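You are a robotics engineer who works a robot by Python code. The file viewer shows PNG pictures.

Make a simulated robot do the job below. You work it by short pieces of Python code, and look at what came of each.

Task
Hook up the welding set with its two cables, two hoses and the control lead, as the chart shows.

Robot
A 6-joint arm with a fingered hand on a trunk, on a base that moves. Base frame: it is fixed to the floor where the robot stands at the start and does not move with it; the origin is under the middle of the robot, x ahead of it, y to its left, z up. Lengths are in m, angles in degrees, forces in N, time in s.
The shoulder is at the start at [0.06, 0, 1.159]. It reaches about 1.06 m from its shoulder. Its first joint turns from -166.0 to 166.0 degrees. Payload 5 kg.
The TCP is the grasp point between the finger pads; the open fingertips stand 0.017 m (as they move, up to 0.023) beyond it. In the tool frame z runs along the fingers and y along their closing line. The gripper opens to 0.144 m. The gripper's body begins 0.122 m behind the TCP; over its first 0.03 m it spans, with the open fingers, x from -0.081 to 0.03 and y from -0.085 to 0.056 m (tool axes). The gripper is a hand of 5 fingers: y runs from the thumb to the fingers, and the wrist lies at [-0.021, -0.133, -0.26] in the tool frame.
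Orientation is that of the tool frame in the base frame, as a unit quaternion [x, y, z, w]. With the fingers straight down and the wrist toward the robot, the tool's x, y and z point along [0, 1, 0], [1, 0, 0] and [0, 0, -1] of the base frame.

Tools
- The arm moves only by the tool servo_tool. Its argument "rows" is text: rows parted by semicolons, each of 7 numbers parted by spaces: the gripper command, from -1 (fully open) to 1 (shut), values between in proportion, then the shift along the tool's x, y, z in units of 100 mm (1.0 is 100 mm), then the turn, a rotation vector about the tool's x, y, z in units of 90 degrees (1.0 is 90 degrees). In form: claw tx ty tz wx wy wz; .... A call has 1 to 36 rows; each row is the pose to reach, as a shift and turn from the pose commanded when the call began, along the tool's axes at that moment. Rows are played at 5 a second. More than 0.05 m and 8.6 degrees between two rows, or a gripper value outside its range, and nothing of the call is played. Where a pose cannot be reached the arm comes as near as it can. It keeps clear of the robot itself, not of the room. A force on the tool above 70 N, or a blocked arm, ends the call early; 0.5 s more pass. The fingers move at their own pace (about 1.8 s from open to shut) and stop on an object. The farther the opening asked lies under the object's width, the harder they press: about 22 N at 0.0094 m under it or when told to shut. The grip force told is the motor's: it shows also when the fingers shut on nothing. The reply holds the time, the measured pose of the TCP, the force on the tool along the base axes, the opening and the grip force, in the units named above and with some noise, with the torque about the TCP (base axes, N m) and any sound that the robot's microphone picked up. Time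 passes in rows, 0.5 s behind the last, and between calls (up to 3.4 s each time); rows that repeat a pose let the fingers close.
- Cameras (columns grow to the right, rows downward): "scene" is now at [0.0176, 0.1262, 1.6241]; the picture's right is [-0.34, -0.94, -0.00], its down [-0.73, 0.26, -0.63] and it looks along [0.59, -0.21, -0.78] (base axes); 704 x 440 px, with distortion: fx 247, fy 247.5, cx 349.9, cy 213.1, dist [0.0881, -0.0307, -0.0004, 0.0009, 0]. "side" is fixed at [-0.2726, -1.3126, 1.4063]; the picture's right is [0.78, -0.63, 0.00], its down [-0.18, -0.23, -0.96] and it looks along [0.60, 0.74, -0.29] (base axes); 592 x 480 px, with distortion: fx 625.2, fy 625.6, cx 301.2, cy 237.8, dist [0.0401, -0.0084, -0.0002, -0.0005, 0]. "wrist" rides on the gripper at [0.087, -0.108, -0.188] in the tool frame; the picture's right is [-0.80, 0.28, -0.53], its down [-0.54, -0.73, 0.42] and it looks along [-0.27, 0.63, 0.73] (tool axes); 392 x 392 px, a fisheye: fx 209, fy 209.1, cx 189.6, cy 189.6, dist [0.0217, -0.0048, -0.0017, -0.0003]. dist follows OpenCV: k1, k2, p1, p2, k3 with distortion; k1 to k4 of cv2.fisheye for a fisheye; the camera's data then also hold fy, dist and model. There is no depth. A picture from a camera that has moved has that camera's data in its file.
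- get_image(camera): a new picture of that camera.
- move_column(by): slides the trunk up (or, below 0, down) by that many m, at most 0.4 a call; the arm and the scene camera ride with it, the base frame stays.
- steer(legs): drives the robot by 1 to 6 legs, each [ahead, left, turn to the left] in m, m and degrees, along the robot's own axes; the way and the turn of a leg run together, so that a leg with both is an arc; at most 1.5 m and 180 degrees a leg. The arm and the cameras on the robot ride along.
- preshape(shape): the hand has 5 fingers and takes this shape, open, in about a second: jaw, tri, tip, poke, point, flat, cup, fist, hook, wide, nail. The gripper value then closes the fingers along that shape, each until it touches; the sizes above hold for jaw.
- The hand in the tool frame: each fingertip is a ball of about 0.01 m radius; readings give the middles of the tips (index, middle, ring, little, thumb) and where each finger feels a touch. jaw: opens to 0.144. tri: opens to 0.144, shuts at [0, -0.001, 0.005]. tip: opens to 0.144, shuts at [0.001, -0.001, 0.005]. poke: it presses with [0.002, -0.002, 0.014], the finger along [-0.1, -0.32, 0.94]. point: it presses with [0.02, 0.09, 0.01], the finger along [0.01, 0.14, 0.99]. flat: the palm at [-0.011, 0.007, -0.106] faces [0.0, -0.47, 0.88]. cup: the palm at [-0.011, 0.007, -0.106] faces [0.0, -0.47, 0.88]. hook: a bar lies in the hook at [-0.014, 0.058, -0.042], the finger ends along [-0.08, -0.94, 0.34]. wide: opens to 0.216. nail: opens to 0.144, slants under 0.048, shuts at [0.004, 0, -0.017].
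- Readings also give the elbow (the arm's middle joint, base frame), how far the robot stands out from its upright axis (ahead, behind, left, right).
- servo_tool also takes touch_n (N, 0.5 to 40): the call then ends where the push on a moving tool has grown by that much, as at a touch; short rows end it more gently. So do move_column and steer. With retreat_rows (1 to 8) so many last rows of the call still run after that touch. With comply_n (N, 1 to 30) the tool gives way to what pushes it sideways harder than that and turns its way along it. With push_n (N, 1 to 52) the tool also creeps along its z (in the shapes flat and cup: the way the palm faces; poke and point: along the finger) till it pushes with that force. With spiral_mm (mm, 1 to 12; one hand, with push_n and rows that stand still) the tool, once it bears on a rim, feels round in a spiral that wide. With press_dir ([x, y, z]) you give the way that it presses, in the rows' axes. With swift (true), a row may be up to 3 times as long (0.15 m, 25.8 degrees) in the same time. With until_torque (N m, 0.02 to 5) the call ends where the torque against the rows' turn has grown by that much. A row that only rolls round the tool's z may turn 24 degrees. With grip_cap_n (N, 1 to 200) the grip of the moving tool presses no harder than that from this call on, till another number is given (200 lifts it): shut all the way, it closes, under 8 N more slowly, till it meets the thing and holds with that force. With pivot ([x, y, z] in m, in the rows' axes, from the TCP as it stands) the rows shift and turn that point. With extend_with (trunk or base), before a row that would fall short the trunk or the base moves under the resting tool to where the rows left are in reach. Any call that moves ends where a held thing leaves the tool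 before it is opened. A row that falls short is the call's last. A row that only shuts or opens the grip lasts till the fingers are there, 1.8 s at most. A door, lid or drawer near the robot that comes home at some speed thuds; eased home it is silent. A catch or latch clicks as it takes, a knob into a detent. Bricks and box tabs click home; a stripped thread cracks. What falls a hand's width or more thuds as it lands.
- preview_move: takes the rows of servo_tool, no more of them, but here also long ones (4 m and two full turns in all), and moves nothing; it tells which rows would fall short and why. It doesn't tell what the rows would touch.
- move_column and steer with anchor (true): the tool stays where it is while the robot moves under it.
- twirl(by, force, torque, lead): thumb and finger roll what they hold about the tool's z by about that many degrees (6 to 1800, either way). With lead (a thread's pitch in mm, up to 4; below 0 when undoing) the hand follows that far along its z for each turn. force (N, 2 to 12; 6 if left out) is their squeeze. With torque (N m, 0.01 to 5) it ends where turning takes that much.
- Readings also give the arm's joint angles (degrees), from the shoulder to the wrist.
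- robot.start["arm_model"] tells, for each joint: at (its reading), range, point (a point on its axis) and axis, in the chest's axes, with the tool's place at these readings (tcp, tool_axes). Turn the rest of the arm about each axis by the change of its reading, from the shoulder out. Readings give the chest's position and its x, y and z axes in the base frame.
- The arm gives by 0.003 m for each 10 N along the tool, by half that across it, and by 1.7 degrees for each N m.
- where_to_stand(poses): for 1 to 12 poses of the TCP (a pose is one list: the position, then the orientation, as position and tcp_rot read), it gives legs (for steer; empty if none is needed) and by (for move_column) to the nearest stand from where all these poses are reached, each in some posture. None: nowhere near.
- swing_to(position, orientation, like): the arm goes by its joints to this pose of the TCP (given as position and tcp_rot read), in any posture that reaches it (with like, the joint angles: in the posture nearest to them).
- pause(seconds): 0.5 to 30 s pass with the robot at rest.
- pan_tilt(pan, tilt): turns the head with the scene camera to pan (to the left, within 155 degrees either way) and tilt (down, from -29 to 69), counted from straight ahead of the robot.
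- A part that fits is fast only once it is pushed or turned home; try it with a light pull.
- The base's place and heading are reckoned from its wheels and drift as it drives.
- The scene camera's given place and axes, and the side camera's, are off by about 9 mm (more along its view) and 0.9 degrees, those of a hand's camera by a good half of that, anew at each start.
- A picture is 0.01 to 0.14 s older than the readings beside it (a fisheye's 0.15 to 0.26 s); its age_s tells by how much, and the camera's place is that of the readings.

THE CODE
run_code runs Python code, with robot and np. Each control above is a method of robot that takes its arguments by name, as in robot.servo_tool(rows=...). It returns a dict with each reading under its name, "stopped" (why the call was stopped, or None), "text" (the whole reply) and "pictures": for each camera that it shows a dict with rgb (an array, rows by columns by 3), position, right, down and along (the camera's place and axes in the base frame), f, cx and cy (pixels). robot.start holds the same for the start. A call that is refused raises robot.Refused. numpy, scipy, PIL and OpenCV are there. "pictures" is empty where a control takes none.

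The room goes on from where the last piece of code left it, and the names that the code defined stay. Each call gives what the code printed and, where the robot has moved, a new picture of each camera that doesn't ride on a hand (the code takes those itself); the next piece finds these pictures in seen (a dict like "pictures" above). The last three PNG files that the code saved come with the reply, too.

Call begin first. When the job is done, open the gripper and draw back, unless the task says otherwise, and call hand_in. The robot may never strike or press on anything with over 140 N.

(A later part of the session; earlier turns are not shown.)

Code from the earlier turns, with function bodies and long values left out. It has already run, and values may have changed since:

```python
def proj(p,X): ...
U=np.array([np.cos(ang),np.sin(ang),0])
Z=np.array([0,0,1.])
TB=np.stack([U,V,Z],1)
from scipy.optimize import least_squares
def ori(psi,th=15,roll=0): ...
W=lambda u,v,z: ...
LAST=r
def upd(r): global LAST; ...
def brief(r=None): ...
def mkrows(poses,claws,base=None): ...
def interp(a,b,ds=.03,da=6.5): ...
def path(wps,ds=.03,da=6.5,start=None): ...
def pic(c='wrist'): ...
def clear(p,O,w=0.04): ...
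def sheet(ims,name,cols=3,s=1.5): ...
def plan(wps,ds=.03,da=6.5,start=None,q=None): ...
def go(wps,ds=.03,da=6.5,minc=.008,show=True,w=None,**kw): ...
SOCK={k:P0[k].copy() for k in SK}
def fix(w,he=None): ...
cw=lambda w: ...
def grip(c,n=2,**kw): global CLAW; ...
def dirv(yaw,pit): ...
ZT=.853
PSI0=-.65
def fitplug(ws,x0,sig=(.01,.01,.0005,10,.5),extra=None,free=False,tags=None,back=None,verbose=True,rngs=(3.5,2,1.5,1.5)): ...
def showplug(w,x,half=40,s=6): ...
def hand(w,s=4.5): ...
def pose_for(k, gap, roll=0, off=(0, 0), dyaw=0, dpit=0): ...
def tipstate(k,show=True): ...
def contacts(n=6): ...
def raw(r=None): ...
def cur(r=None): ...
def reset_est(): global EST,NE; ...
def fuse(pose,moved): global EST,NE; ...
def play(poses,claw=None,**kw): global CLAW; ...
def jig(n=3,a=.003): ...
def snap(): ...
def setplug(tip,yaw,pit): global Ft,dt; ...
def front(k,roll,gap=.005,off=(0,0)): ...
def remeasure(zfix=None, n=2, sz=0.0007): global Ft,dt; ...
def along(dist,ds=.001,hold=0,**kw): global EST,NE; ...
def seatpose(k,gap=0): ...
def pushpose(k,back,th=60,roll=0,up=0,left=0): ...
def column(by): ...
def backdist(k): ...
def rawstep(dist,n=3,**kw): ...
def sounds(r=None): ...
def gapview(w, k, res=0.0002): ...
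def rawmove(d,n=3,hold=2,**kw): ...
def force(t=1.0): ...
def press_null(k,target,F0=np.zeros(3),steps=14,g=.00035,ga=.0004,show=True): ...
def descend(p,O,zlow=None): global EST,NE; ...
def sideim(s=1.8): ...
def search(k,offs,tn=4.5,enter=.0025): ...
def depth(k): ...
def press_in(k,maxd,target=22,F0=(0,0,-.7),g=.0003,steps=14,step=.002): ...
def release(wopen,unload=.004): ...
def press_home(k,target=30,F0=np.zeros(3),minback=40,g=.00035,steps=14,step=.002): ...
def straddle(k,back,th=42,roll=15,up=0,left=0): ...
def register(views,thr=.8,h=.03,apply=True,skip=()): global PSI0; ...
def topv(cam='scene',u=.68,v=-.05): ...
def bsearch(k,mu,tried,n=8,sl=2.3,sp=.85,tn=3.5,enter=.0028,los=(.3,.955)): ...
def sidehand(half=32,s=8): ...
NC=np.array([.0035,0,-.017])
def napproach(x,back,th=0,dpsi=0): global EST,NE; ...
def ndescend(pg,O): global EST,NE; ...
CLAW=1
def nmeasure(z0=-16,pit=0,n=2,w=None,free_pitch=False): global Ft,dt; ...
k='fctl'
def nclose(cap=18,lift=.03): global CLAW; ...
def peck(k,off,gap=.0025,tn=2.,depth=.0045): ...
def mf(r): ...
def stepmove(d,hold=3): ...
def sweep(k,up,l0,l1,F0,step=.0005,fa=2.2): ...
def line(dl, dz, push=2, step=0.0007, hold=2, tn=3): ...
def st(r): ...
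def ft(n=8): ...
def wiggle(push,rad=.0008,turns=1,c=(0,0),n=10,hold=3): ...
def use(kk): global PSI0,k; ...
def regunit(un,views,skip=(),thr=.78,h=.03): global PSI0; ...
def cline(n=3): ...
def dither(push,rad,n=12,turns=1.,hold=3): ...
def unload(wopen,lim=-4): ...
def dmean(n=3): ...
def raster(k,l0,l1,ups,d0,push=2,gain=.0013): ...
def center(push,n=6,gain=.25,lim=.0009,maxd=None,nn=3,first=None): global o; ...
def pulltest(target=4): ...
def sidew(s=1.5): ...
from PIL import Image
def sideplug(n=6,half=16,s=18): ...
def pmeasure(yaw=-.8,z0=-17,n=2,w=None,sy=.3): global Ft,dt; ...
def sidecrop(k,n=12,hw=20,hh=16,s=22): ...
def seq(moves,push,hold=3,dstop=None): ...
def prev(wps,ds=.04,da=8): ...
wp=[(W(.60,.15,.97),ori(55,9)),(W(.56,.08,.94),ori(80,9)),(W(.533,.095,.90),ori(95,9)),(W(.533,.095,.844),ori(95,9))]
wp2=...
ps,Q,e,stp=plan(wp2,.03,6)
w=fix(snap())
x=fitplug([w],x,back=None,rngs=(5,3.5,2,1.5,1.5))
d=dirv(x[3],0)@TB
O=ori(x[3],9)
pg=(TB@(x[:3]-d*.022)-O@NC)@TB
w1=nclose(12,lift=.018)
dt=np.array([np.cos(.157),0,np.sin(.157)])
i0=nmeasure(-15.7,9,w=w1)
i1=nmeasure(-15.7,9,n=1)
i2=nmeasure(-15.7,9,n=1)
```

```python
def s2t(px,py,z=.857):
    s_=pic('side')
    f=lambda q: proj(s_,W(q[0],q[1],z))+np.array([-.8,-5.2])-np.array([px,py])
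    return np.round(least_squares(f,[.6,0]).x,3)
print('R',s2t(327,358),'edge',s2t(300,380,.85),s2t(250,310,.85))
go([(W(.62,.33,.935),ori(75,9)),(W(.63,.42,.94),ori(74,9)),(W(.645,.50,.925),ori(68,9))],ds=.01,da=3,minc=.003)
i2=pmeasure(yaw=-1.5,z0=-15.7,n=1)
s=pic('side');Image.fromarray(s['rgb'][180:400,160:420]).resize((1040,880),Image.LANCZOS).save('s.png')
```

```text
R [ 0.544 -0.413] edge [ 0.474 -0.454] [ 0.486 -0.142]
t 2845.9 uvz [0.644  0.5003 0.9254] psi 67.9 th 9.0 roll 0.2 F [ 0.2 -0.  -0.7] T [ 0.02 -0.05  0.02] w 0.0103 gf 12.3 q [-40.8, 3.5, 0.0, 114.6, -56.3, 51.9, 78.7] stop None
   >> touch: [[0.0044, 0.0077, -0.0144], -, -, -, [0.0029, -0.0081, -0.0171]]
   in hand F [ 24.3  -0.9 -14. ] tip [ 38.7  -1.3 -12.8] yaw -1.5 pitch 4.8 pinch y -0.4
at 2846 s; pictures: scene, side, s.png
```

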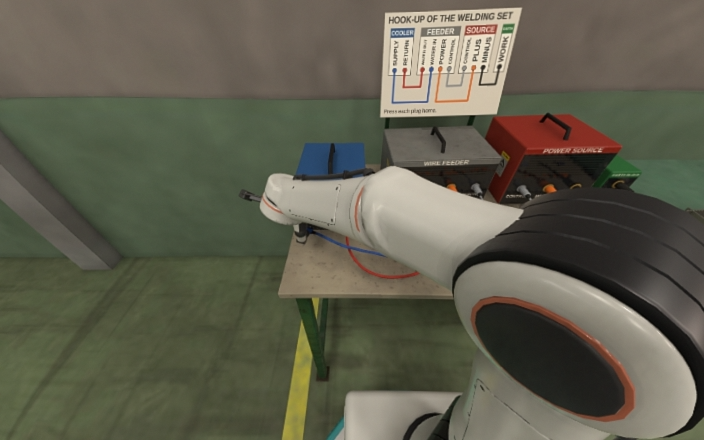

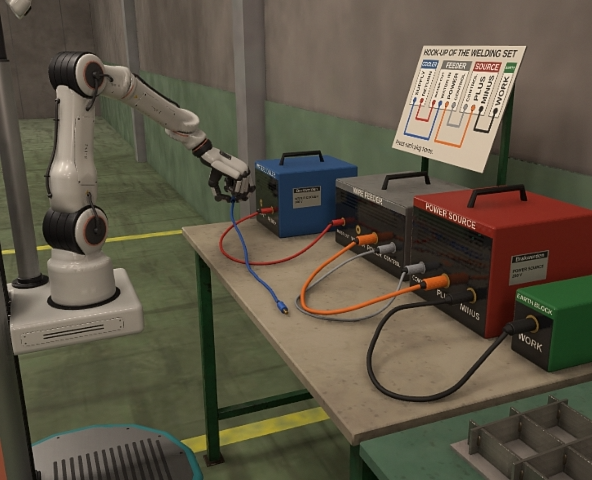

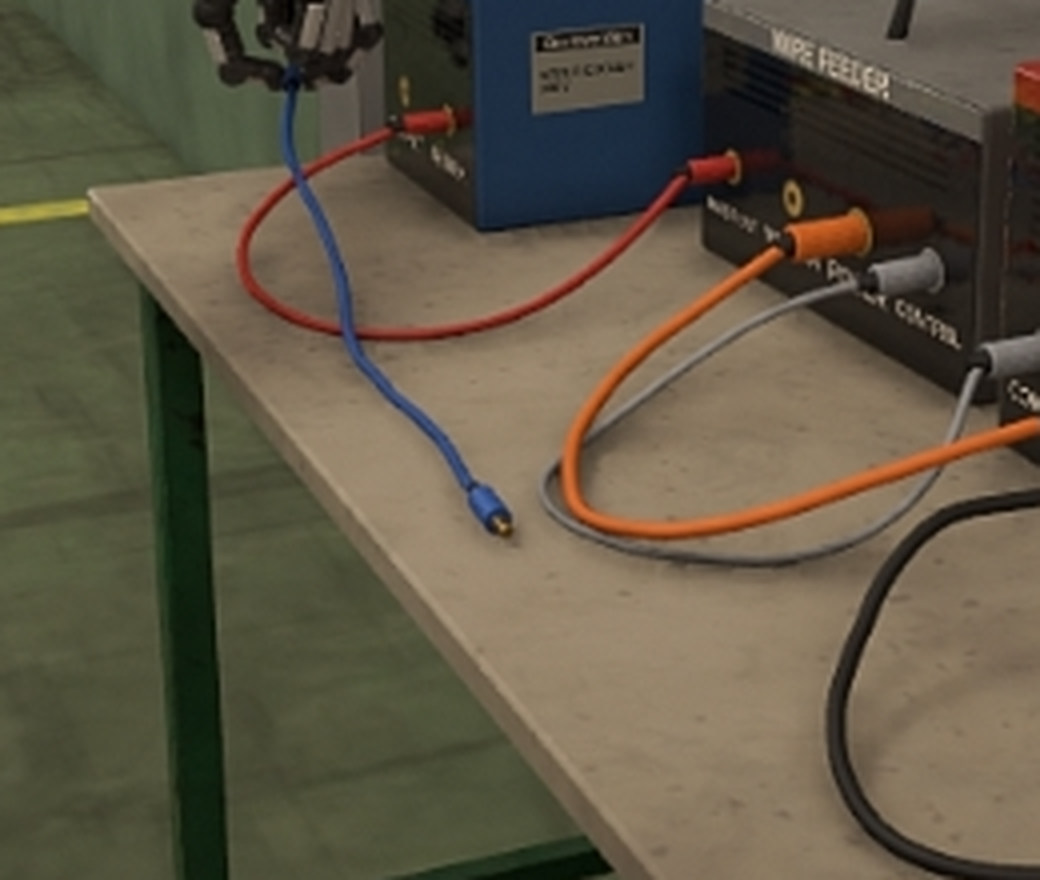

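```python
wp=[(W(.655,.615,.92),ori(70,9)),(W(.665,.60,.915),ori(45,9))]
prev(wp+[(W(.672,.55,.912),ori(22,9)),(W(.68,.487,.91),ori(0,9))])
go(wp,ds=.01,da=3,minc=.003)
i2=pmeasure(yaw=-1.5,z0=-15.7,n=1)
s=pic('side');Image.fromarray(s['rgb'][180:400,160:420]).resize((1040,880),Image.LANCZOS).save('s.png')
```

```text
13 every row is in reach
fingertips at the last pose, as now bent (base frame): [[0.786, 0.261, 0.926], [0.766, 0.286, 0.989], [0.743, 0.296, 0.995], [0.726, 0.303, 1.0], [0.794, 0.292, 0.927]]
t 2850.9 uvz [0.6655 0.6005 0.9125] psi 45.1 th 9.0 roll 0.2 F [-0.5  0.8  0. ] T [ 0.   -0.01  0.01] w 0.0102 gf 12.4 q [-50.9, 24.2, 0.0, 89.1, -64.0, 80.4, 92.3] stop None
   >> touch: [[0.004, 0.0078, -0.015], -, -, -, [0.0031, -0.0079, -0.016]]
   in hand F [ 23.7  -0.7 -13. ] tip [ 38.1  -1.1 -11.1] yaw -1.5 pitch 7.6 pinch y -0.2
at 2851 s; pictures: scene, side, s.png
```

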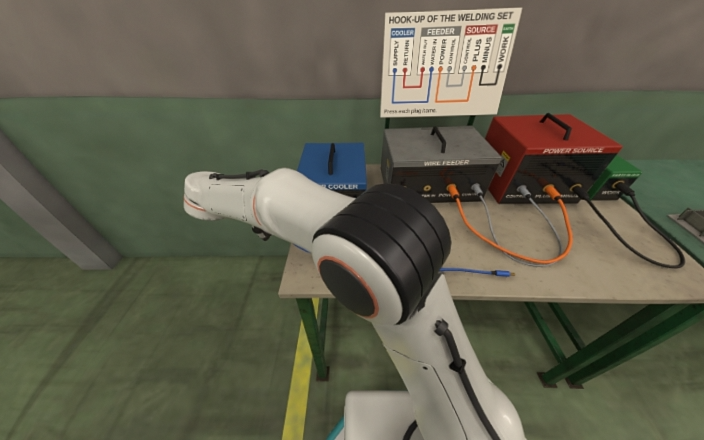

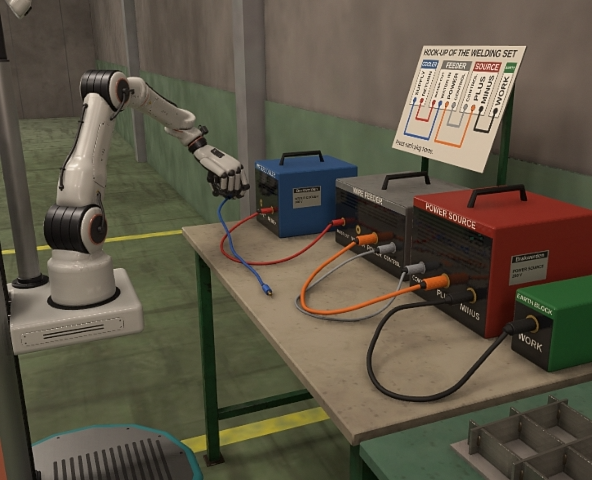

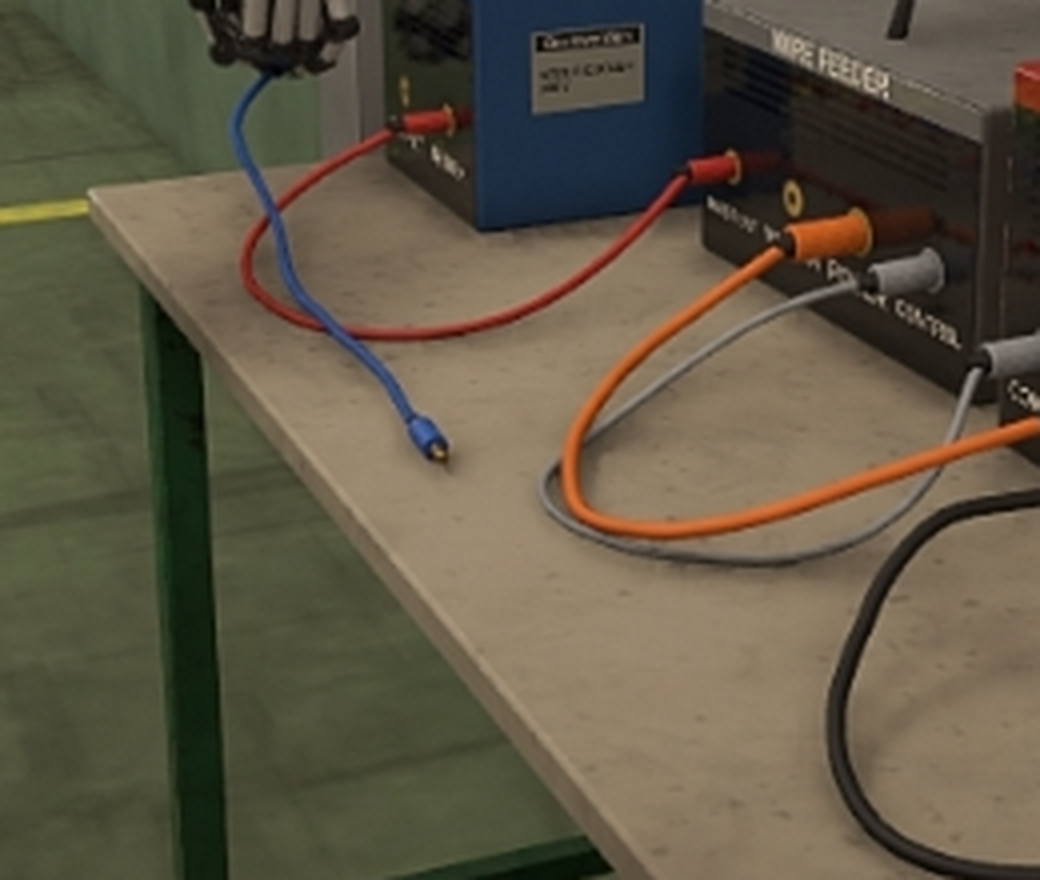

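```python
def sidebig(): 
    s=pic('side');return np.asarray(Image.fromarray(s['rgb'][180:340,160:360]).resize((700,560),Image.LANCZOS))
print(s2t(267,289.5))
go([(W(.672,.585,.912),ori(20,9))],ds=.008,da=2.5,minc=.003);a0=sidebig()
i1=pmeasure(yaw=-1.5,z0=-15.7,n=1)
go([(W(.676,.55,.91),ori(5,9))],ds=.006,da=2,minc=.003);a1=sidebig()
w=fix(snap())
sheet([a0,a1,i1],'a.png',cols=3,s=.95)
```

```text
[ 0.554 -0.062]
t 2854.0 uvz [0.6714 0.583  0.9113] psi 20.3 th 8.8 roll -0.3 F [-0.1  0.4 -0.5] T [ 0.03 -0.    0.03] w 0.0105 gf 12.2 q [-50.2, 33.5, 0.0, 75.4, -68.4, 103.6, 97.9] stop None
   >> touch: [[0.0042, 0.0082, -0.0152], -, -, -, [0.0027, -0.0066, -0.0166]]
   in hand F [ 23.5  -0.5 -11.8] tip [37.7 -0.8 -9. ] yaw -1.5 pitch 11.1 pinch y 0.1
t 2856.6 uvz [0.6777 0.5496 0.9089] psi 4.9 th 8.9 roll 0.1 F [-0.2  0.1 -0.4] T [ 0.01 -0.03  0.03] w 0.0106 gf 12.4 q [-47.1, 36.5, 0.0, 70.8, -69.8, 114.4, 101.4] stop None
   >> touch: [[0.0039, 0.0078, -0.0152], -, -, -, [0.0036, -0.0083, -0.0181]]
at 2858 s; pictures: scene, side, a.png
```

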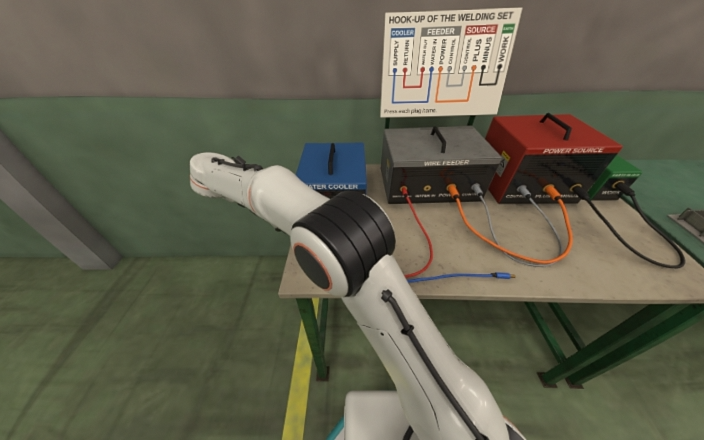

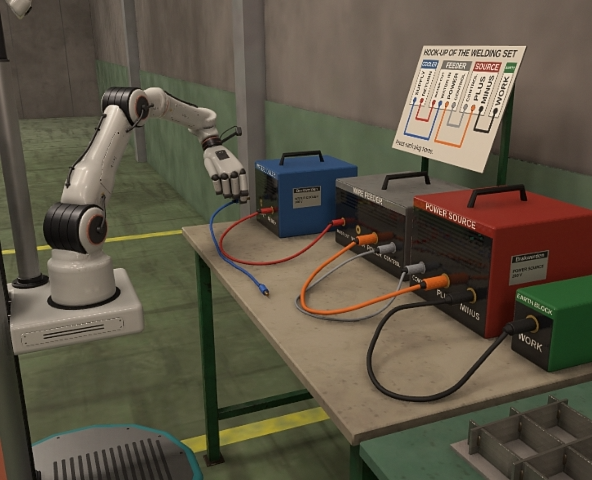

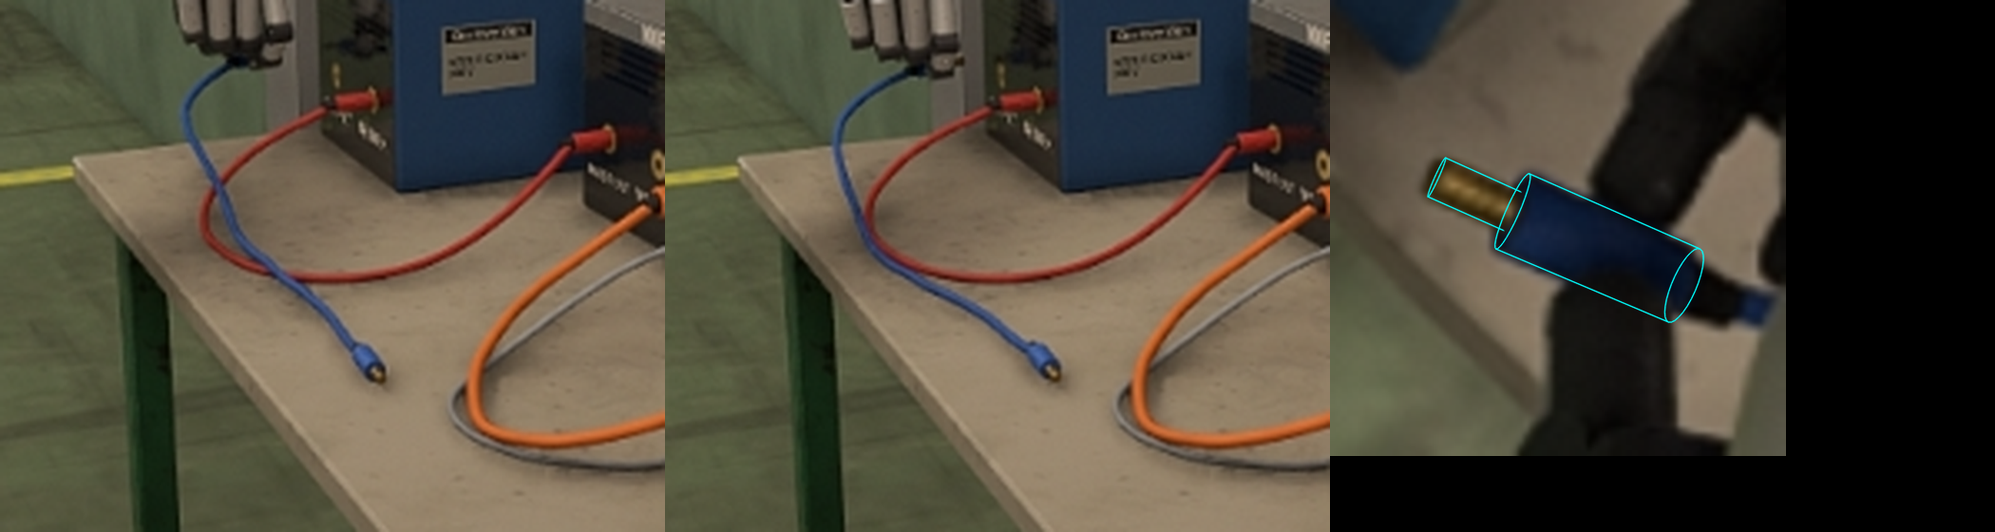

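```python
go([(W(.676,.535,.91),ori(-2,9))],ds=.006,da=2,minc=.003);jig(1)
i1=nmeasure(-16,5,n=2)
a,b=sideplug(half=22,s=14)
sheet([i1,a,b],'a.png',cols=3,s=1);contacts(3)
```

```text
t 2858.8 uvz [0.6759 0.5343 0.9104] psi -1.9 th 9.1 roll 0.1 F [ 0.3 -0.5 -1.2] T [-0.01 -0.02  0.01] w 0.0108 gf 5.4 q [-45.7, 37.4, 0.0, 69.2, -70.7, 119.4, 102.8] stop None
   >> touch: [[0.004, 0.0072, -0.0149], -, -, -, [0.0043, -0.0082, -0.0156]]
   in hand F [ 24.9  -1.6 -14.1] tip [ 39.4  -1.9 -12.9] yaw -1.1 pitch 5.0 pinch y -1.2
   contacts [[4.0, 7.1, -15.3], [nan, nan, nan], [3.9, -8.3, -15.9]] tips [[4.2, 15.4, -15.4], [-11.3, -3.3, -83.3], [3.4, -17.0, -18.3]] w 10.7
at 2862 s; pictures: scene, side, a.png
```

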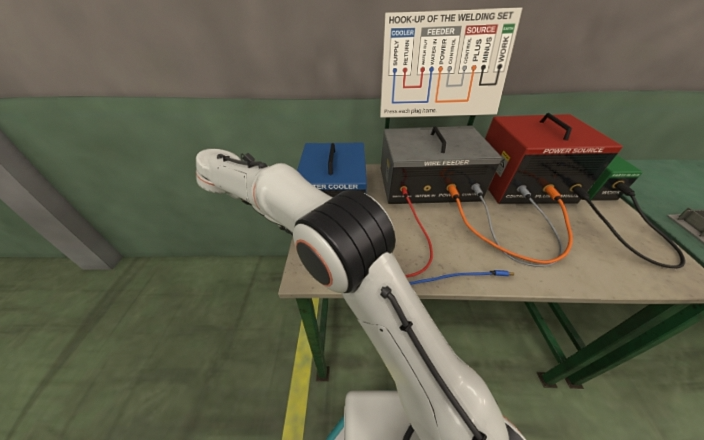

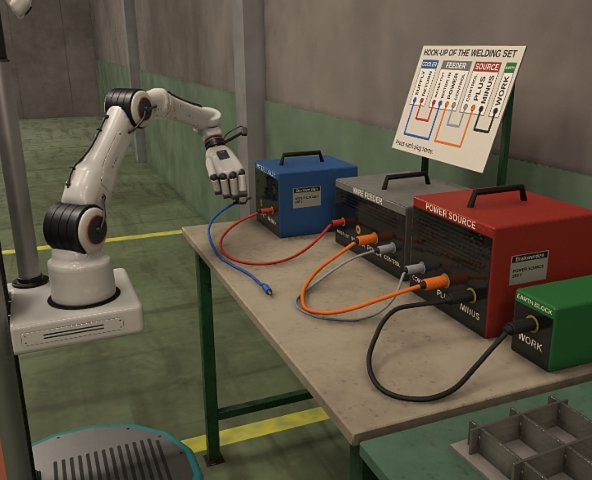

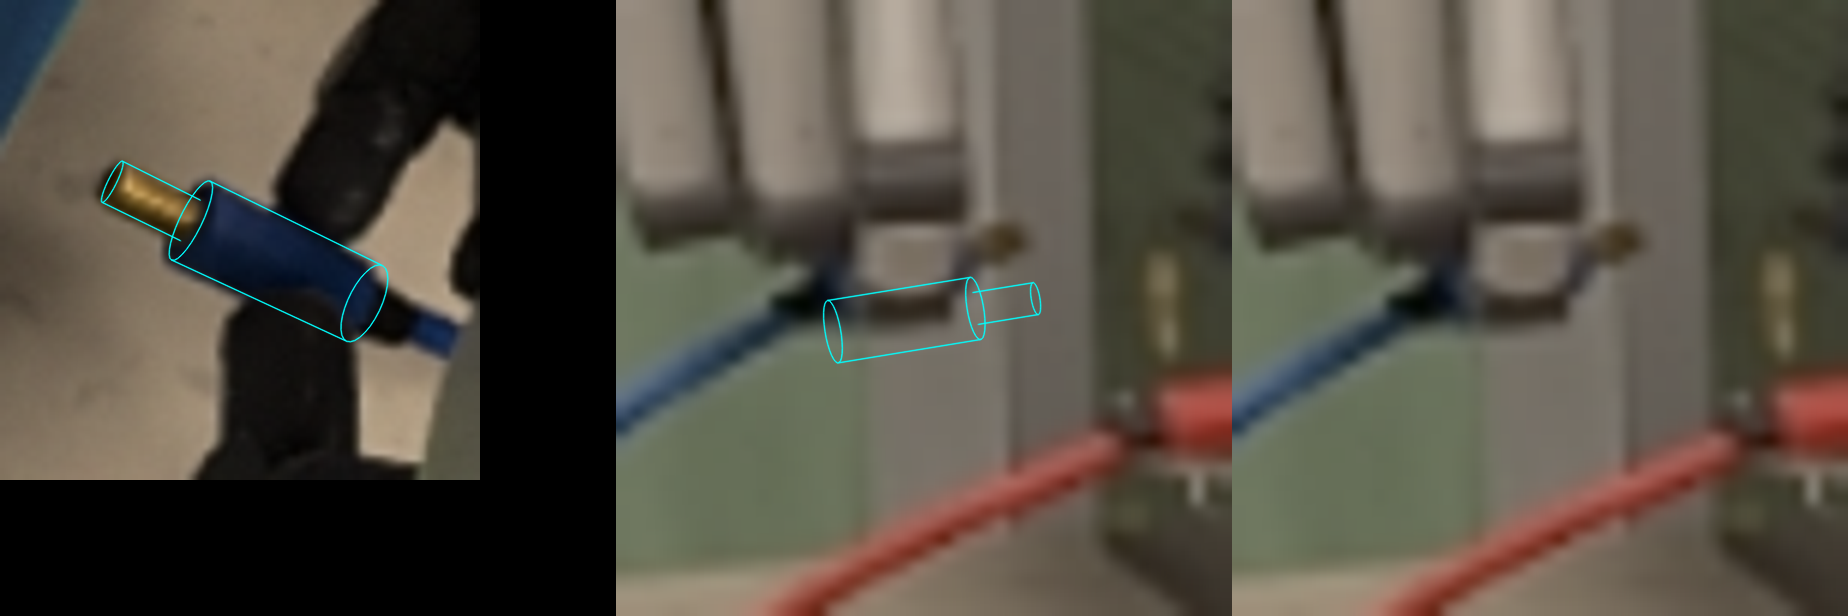

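```python
i1=nmeasure(-15.3,-.5,n=1)
roll=0;DP=6
print([clear(*pose_for(k,g,roll,dpit=DP),.02)[0] for g in (.01,0,-.011)])
go([pose_for(k,.012,roll,(.0005,0),dpit=DP)],ds=.005,da=2,minc=.003);jig(1)
play(interp(cur(),pose_for(k,.005,roll,(.0005,0),dpit=DP),ds=.002));jig(1);tipstate(k);brief()
sheet([sidecrop(k),sidebig()],'a.png',cols=2,s=1)
```

```text
in hand F [ 25.   -2.4 -15.5] tip [ 39.5  -3.2 -15.6] yaw -3.1 pitch -0.5 pinch y -1.3
[(0.0215, 'cool', 9), (0.0117, 'cool', 9), (0.0011, 'cool', 9)]
t 2865.2 uvz [0.6785 0.4888 0.9076] psi -3.4 th 5.5 roll 0.6 F [ 0.4 -1.7 -0.8] T [-0.01 -0.01  0.04] w 0.0107 gf 5.8 q [-41.2, 34.0, 0.0, 74.4, -67.7, 116.9, 100.6] stop None
   >> touch: [[0.0042, 0.0067, -0.0151], -, -, -, [0.0042, -0.008, -0.0158]]
   tip depth -4.9 left 0.4 up -0.3 mm  yaw -0.0 pitch 6.0
t 2867.9 uvz [0.6879 0.4862 0.9062] psi -3.6 th 5.4 roll 0.5 F [ 0.2 -0.5  0.2] T [0.   0.02 0.04] w 0.0107 gf 5.2 q [-40.6, 35.1, 0.0, 72.8, -68.2, 117.3, 99.7] stop None
   >> touch: [[0.0042, 0.0062, -0.0148], -, -, -, [0.0041, -0.0077, -0.0157]]
at 2868 s; pictures: scene, side, a.png
```

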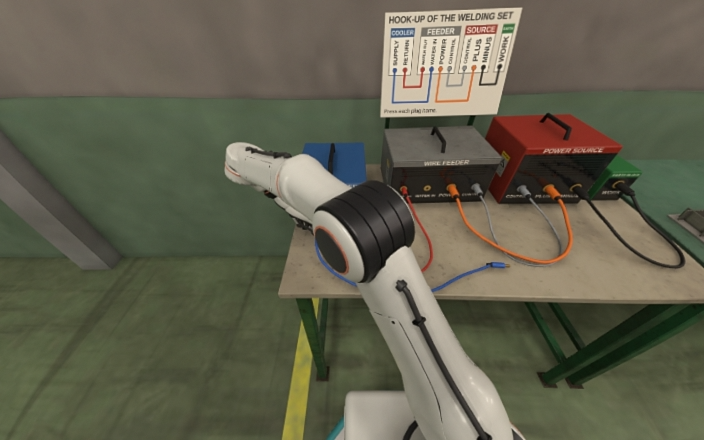

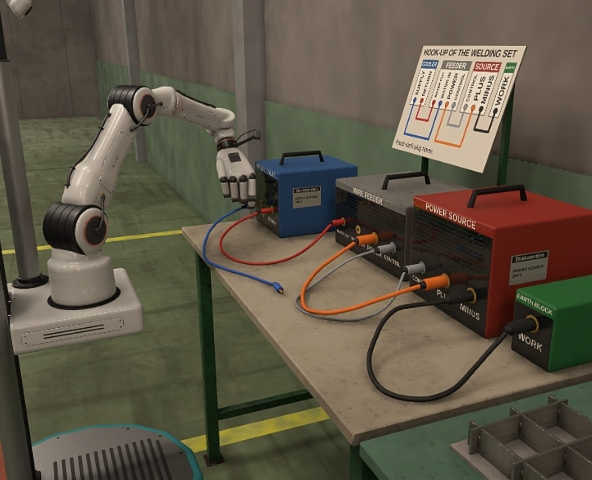

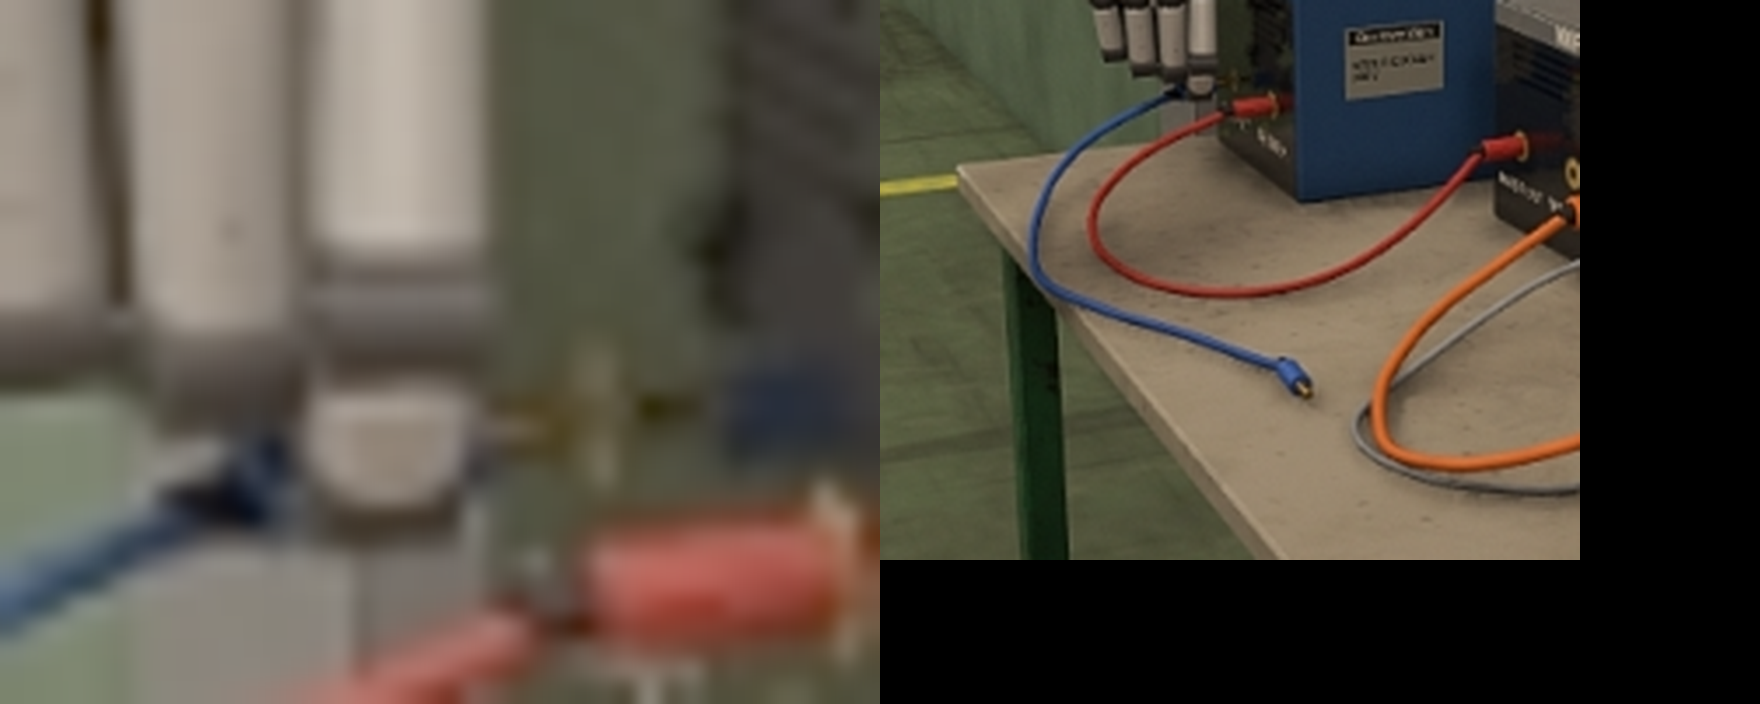

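```python
F0,T0=ft(2);print(F0,T0)
d_,stp=peck(k,(.0005,0),depth=.006)
contacts(1)
sheet([sidecrop(k)],'a.png',cols=2,s=1);brief()
```

```text
[ 0.0819  0.0761 -0.395 ] [ 0.0014 -0.0048 -0.015 ]
peck [0.5 0. ] -> depth 3.3 (left 0.4 up 0.1) F [-1.2 -0.1 -0.5] it 0 stop w 0.0091 []
   contacts [[3.9, 7.9, -14.1], [nan, nan, nan], [4.2, -6.9, -14.8]] tips [[4.2, 15.4, -14.2], [-11.3, -3.3, -83.3], [2.6, -16.7, -17.6]] w 9.0
t 2876.6 uvz [0.6948 0.4877 0.907 ] psi -3.4 th 5.4 roll 0.5 F [-0.7  0.4 -0.5] T [ 0.02 -0.01  0.03] w 0.009 gf 4.9 q [-40.2, 36.1, 0.0, 71.0, -68.8, 118.0, 98.5] stop None
   >> touch: [[0.0039, 0.0079, -0.0141], -, -, -, [0.0042, -0.0069, -0.0148]]
at 2877 s; pictures: scene, side, a.png
```

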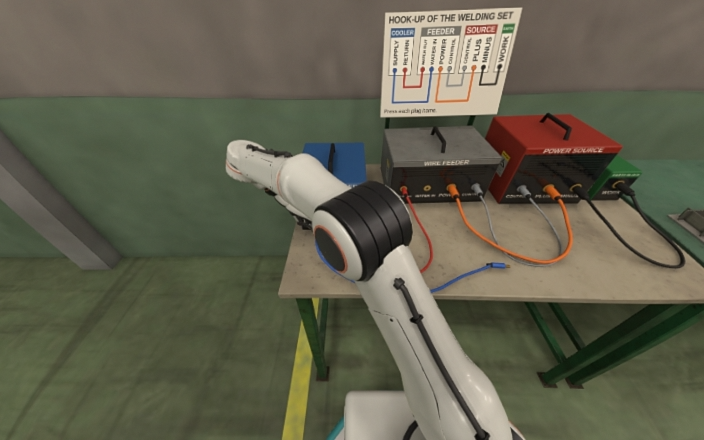

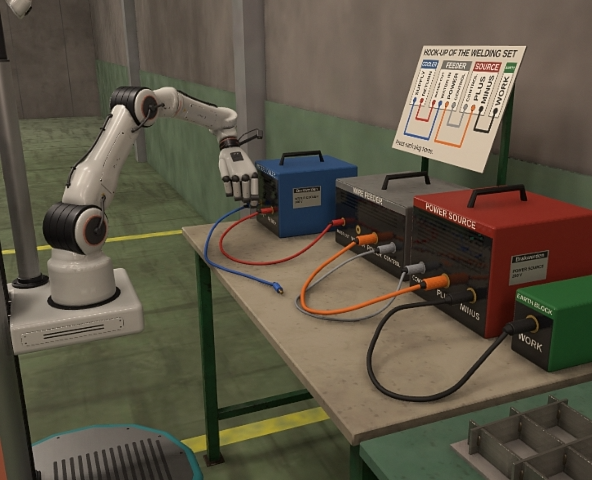

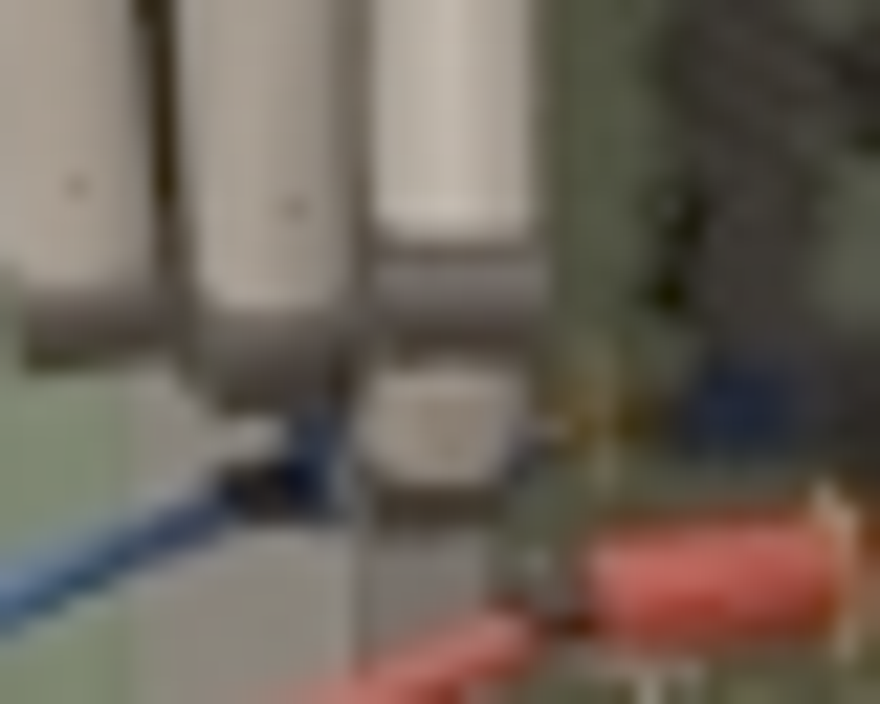

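```python
seq([(0,2.5),(0,2.0)],2,hold=3)
grip(1,2,grip_cap_n=12);brief()
a0=sidecrop(k)
seq([(0,0)],5,hold=5)
seq([(0,0)],8,hold=6)
contacts(2)
sheet([a0,sidecrop(k)],'a.png',cols=2,s=1)
```

```text
(0, 2.5)  tip [4.4 0.9 4.6] F [-1.2 -0.3 -1.1] T [-0.01 -0.    0.  ] w 0.0096  []
(0, 2.0)  tip [ 5.4 -0.2  5.5] F [-2.   0.  -0.7] T [-0.04 -0.05  0.01] w 0.0088  []
t 2880.7 uvz [0.6979 0.4855 0.9126] psi -3.6 th 5.4 roll 0.5 F [-1.9 -0.5 -0.6] T [0.   0.02 0.  ] w 0.0087 gf 11.9 q [-40.1, 36.2, 0.0, 70.2, -69.4, 118.9, 97.7] stop None
   >> touch: [[-0.0011, 0.0071, -0.0082], -, -, -, [0.0001, -0.0081, -0.0086]]
(0, 0)  tip [4.7 0.6 6.3] F [-3.  -0.4 -0.7] T [-0.04 -0.05  0.  ] w 0.0087  []
(0, 0)  tip [8.4 0.4 7.1] F [-5.6 -0.7 -0.3] T [ 0.02 -0.08  0.01] w 0.0086  []
   contacts [[1.4, 7.1, -10.2], [nan, nan, nan], [-1.0, -7.0, -10.0]] tips [[4.6, 14.4, -15.9], [-11.3, -3.3, -83.3], [2.8, -15.1, -18.3]] w 8.6
at 2885 s; pictures: scene, side, a.png
```

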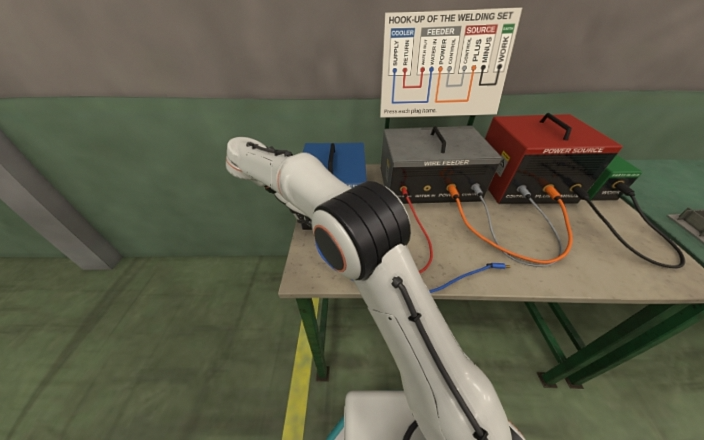

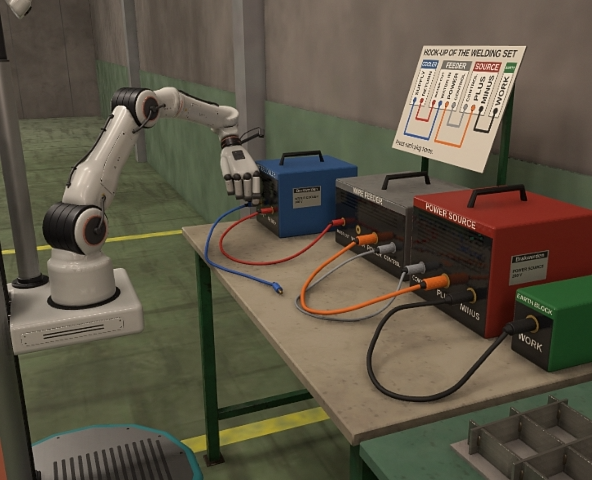

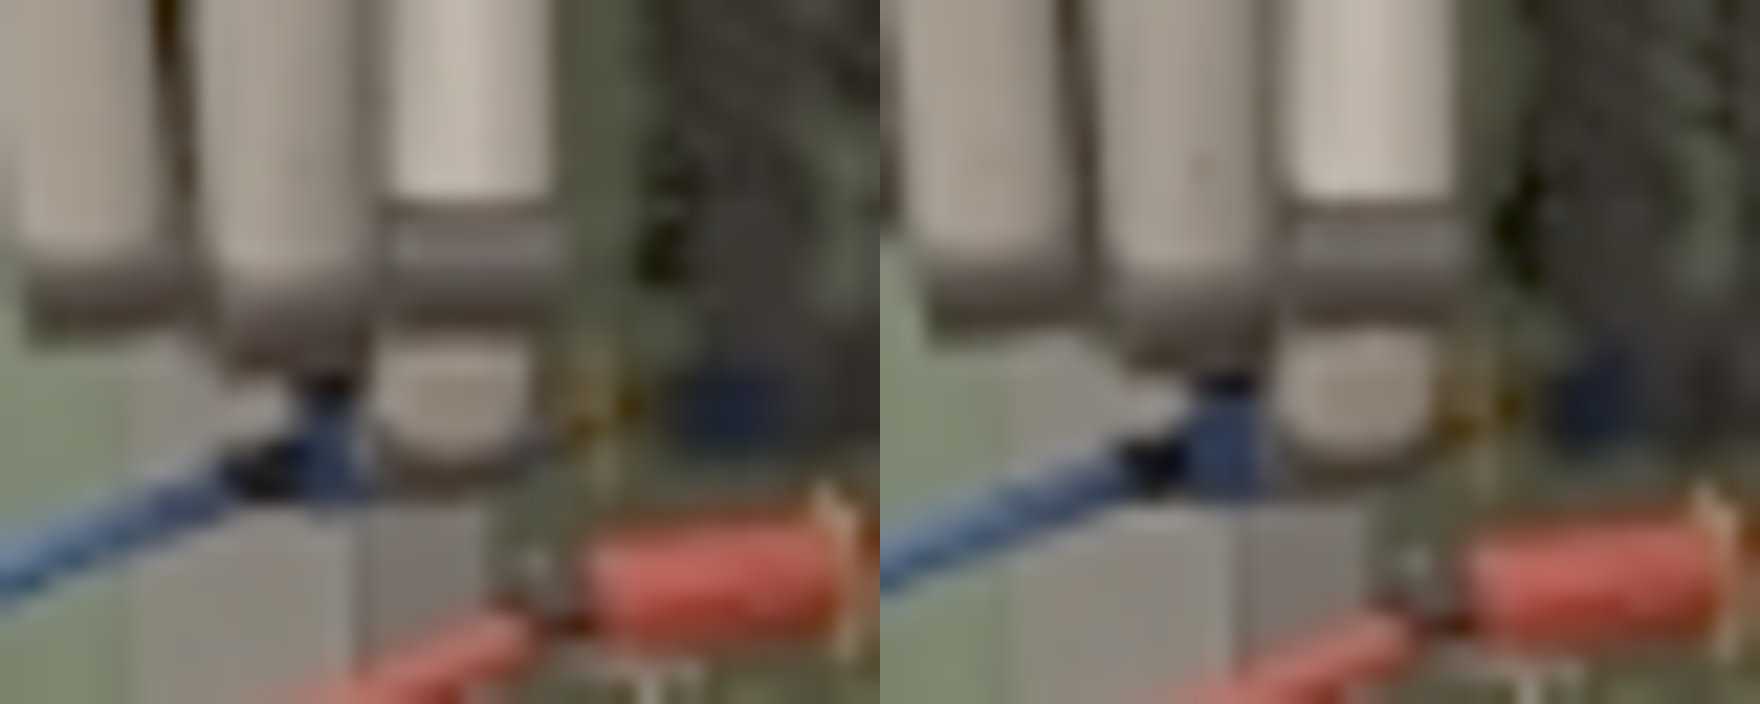

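```python
seq([(-.3,2.0)],7,hold=4)
seq([(0,0)],9,hold=5)
C=contacts(3);Ps=[]
for i in range(3):
    r=upd(robot.pause(seconds=.5));p,O=raw();Ps.append(p+O@((C[0]+C[2])/2000))
pa=np.mean(Ps,0);nn=dirv(PSI0,0);ax=pa+nn*((SOCK[k]-pa)@nn)
print('axis',ax@TB,'sock',SOCK[k]@TB,clear(*raw(),.02));brief()
sheet([sidecrop(k)],'a.png',cols=2,s=1)
```

```text
(-0.3, 2.0)  tip [11.3  0.7  6.4] F [-4.6 -0.5 -0.8] T [ 0.02 -0.06  0.02] w 0.0087  []
(0, 0)  tip [12.9  0.8  7.4] F [-6.1 -0.2 -0.7] T [ 0.01 -0.1   0.03] w 0.0086  []
   contacts [[1.3, 7.2, -10.2], [nan, nan, nan], [2.3, -7.0, -10.6]] tips [[5.3, 14.4, -15.5], [-11.3, -3.3, -83.3], [2.7, -16.4, -18.1]] w 8.6
axis [0.7303 0.486  0.9249] sock [0.7303 0.4865 0.9262] ((-0.0006, 'cool', 9), 0.0455)
t 2890.9 uvz [0.7052 0.4864 0.9144] psi -3.6 th 5.5 roll 0.5 F [-7.   0.1 -0.2] T [ 0.04 -0.1   0.02] w 0.0086 gf 11.7 q [-39.6, 37.4, 0.0, 68.0, -70.1, 119.8, 96.3] stop None
   >> touch: [[0.002, 0.0076, -0.0103], -, -, -, [0.0019, -0.0071, -0.0116]]
at 2891 s; pictures: scene, side, a.png
```

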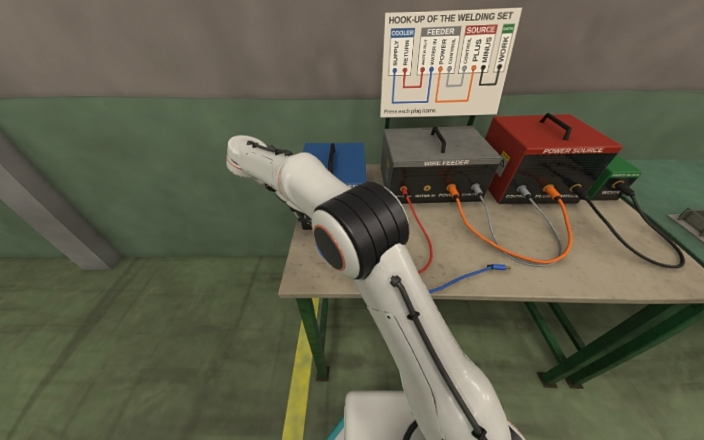

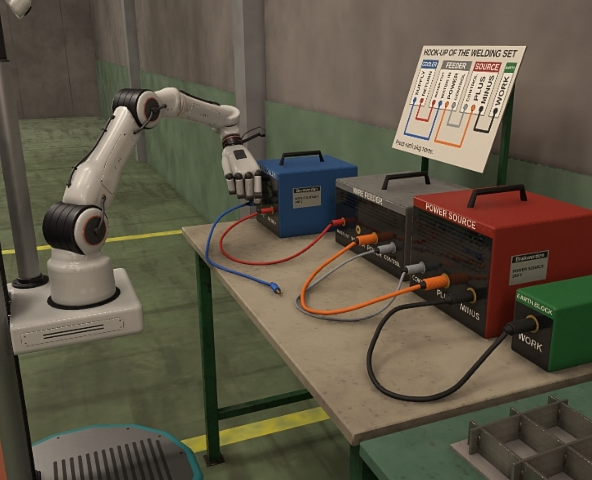

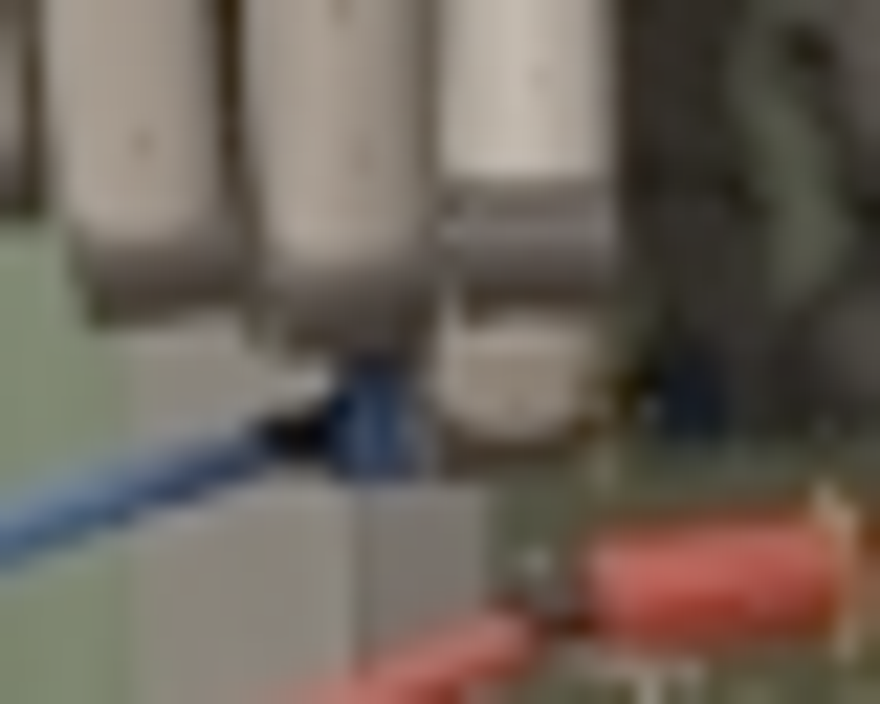

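```python
unload(.03)
go([(cur()[0]-U*.04+Z*.01,ori(0,30,0))],ds=.015,da=5);jig(1)
w=fix(snap());g0=gapview(w,k)
upd(robot.preshape(shape='tip'));grip(cw(.028),3,grip_cap_n=16)
SOCK[k]=W(.7303,.4863,.9258)
print(clear(*pushpose(k,.052,38,12,-.001),.028));pp=pushpose(k,.04,38,12,0);prev([pp])
straddle(k,.052,th=38,roll=12,up=0)
F0,T0=ft(6);w0=fix(snap())
sheet([g0,np.asarray(hand(w0)),sidecrop(k,s=16)],'a.png',cols=3,s=1);print(F0,T0)
```

```text
t 2899.1 uvz [0.6781 0.4856 0.9632] psi -3.6 th 5.4 roll 0.5 F [-0.2  0.  -0.1] T [0.05 0.02 0.02] w 0.029 gf 0.1 q [-41.2, 32.1, 0.0, 69.4, -73.8, 126.4, 91.7] stop None
t 2900.6 uvz [0.6402 0.4877 0.9736] psi 0.2 th 30.2 roll -0.1 F [-0.  -0.2  0.9] T [-0.02 -0.01 -0.04] w 0.029 gf 0.0 q [-52.0, 16.3, 0.0, 97.2, -76.3, 104.0, 130.7] stop None
camera ahead of panel by -0.108, dist 0.291
((0.0318, 'cool', 0), 0.0477)
2 every row is in reach
fingertips at the last pose, as now bent (base frame): [[0.794, 0.251, 0.92], [0.746, 0.284, 0.975], [0.724, 0.296, 0.97], [0.705, 0.303, 0.968], [0.805, 0.296, 0.931]]
t 2915.6 uvz [0.6742 0.4856 0.9282] psi -9.8 th 37.1 roll 11.8 F [ 0.5  0.1 -0.1] T [ 0.01  0.01 -0.01] w 0.0253 gf 0.1 q [-48.1, 14.8, 0.0, 106.0, -69.5, 81.5, 153.2] stop None
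[-0.1145  0.0829  0.0333] [ 0.0007  0.0037 -0.01  ]
at 2919 s; pictures: scene, side, a.png
```

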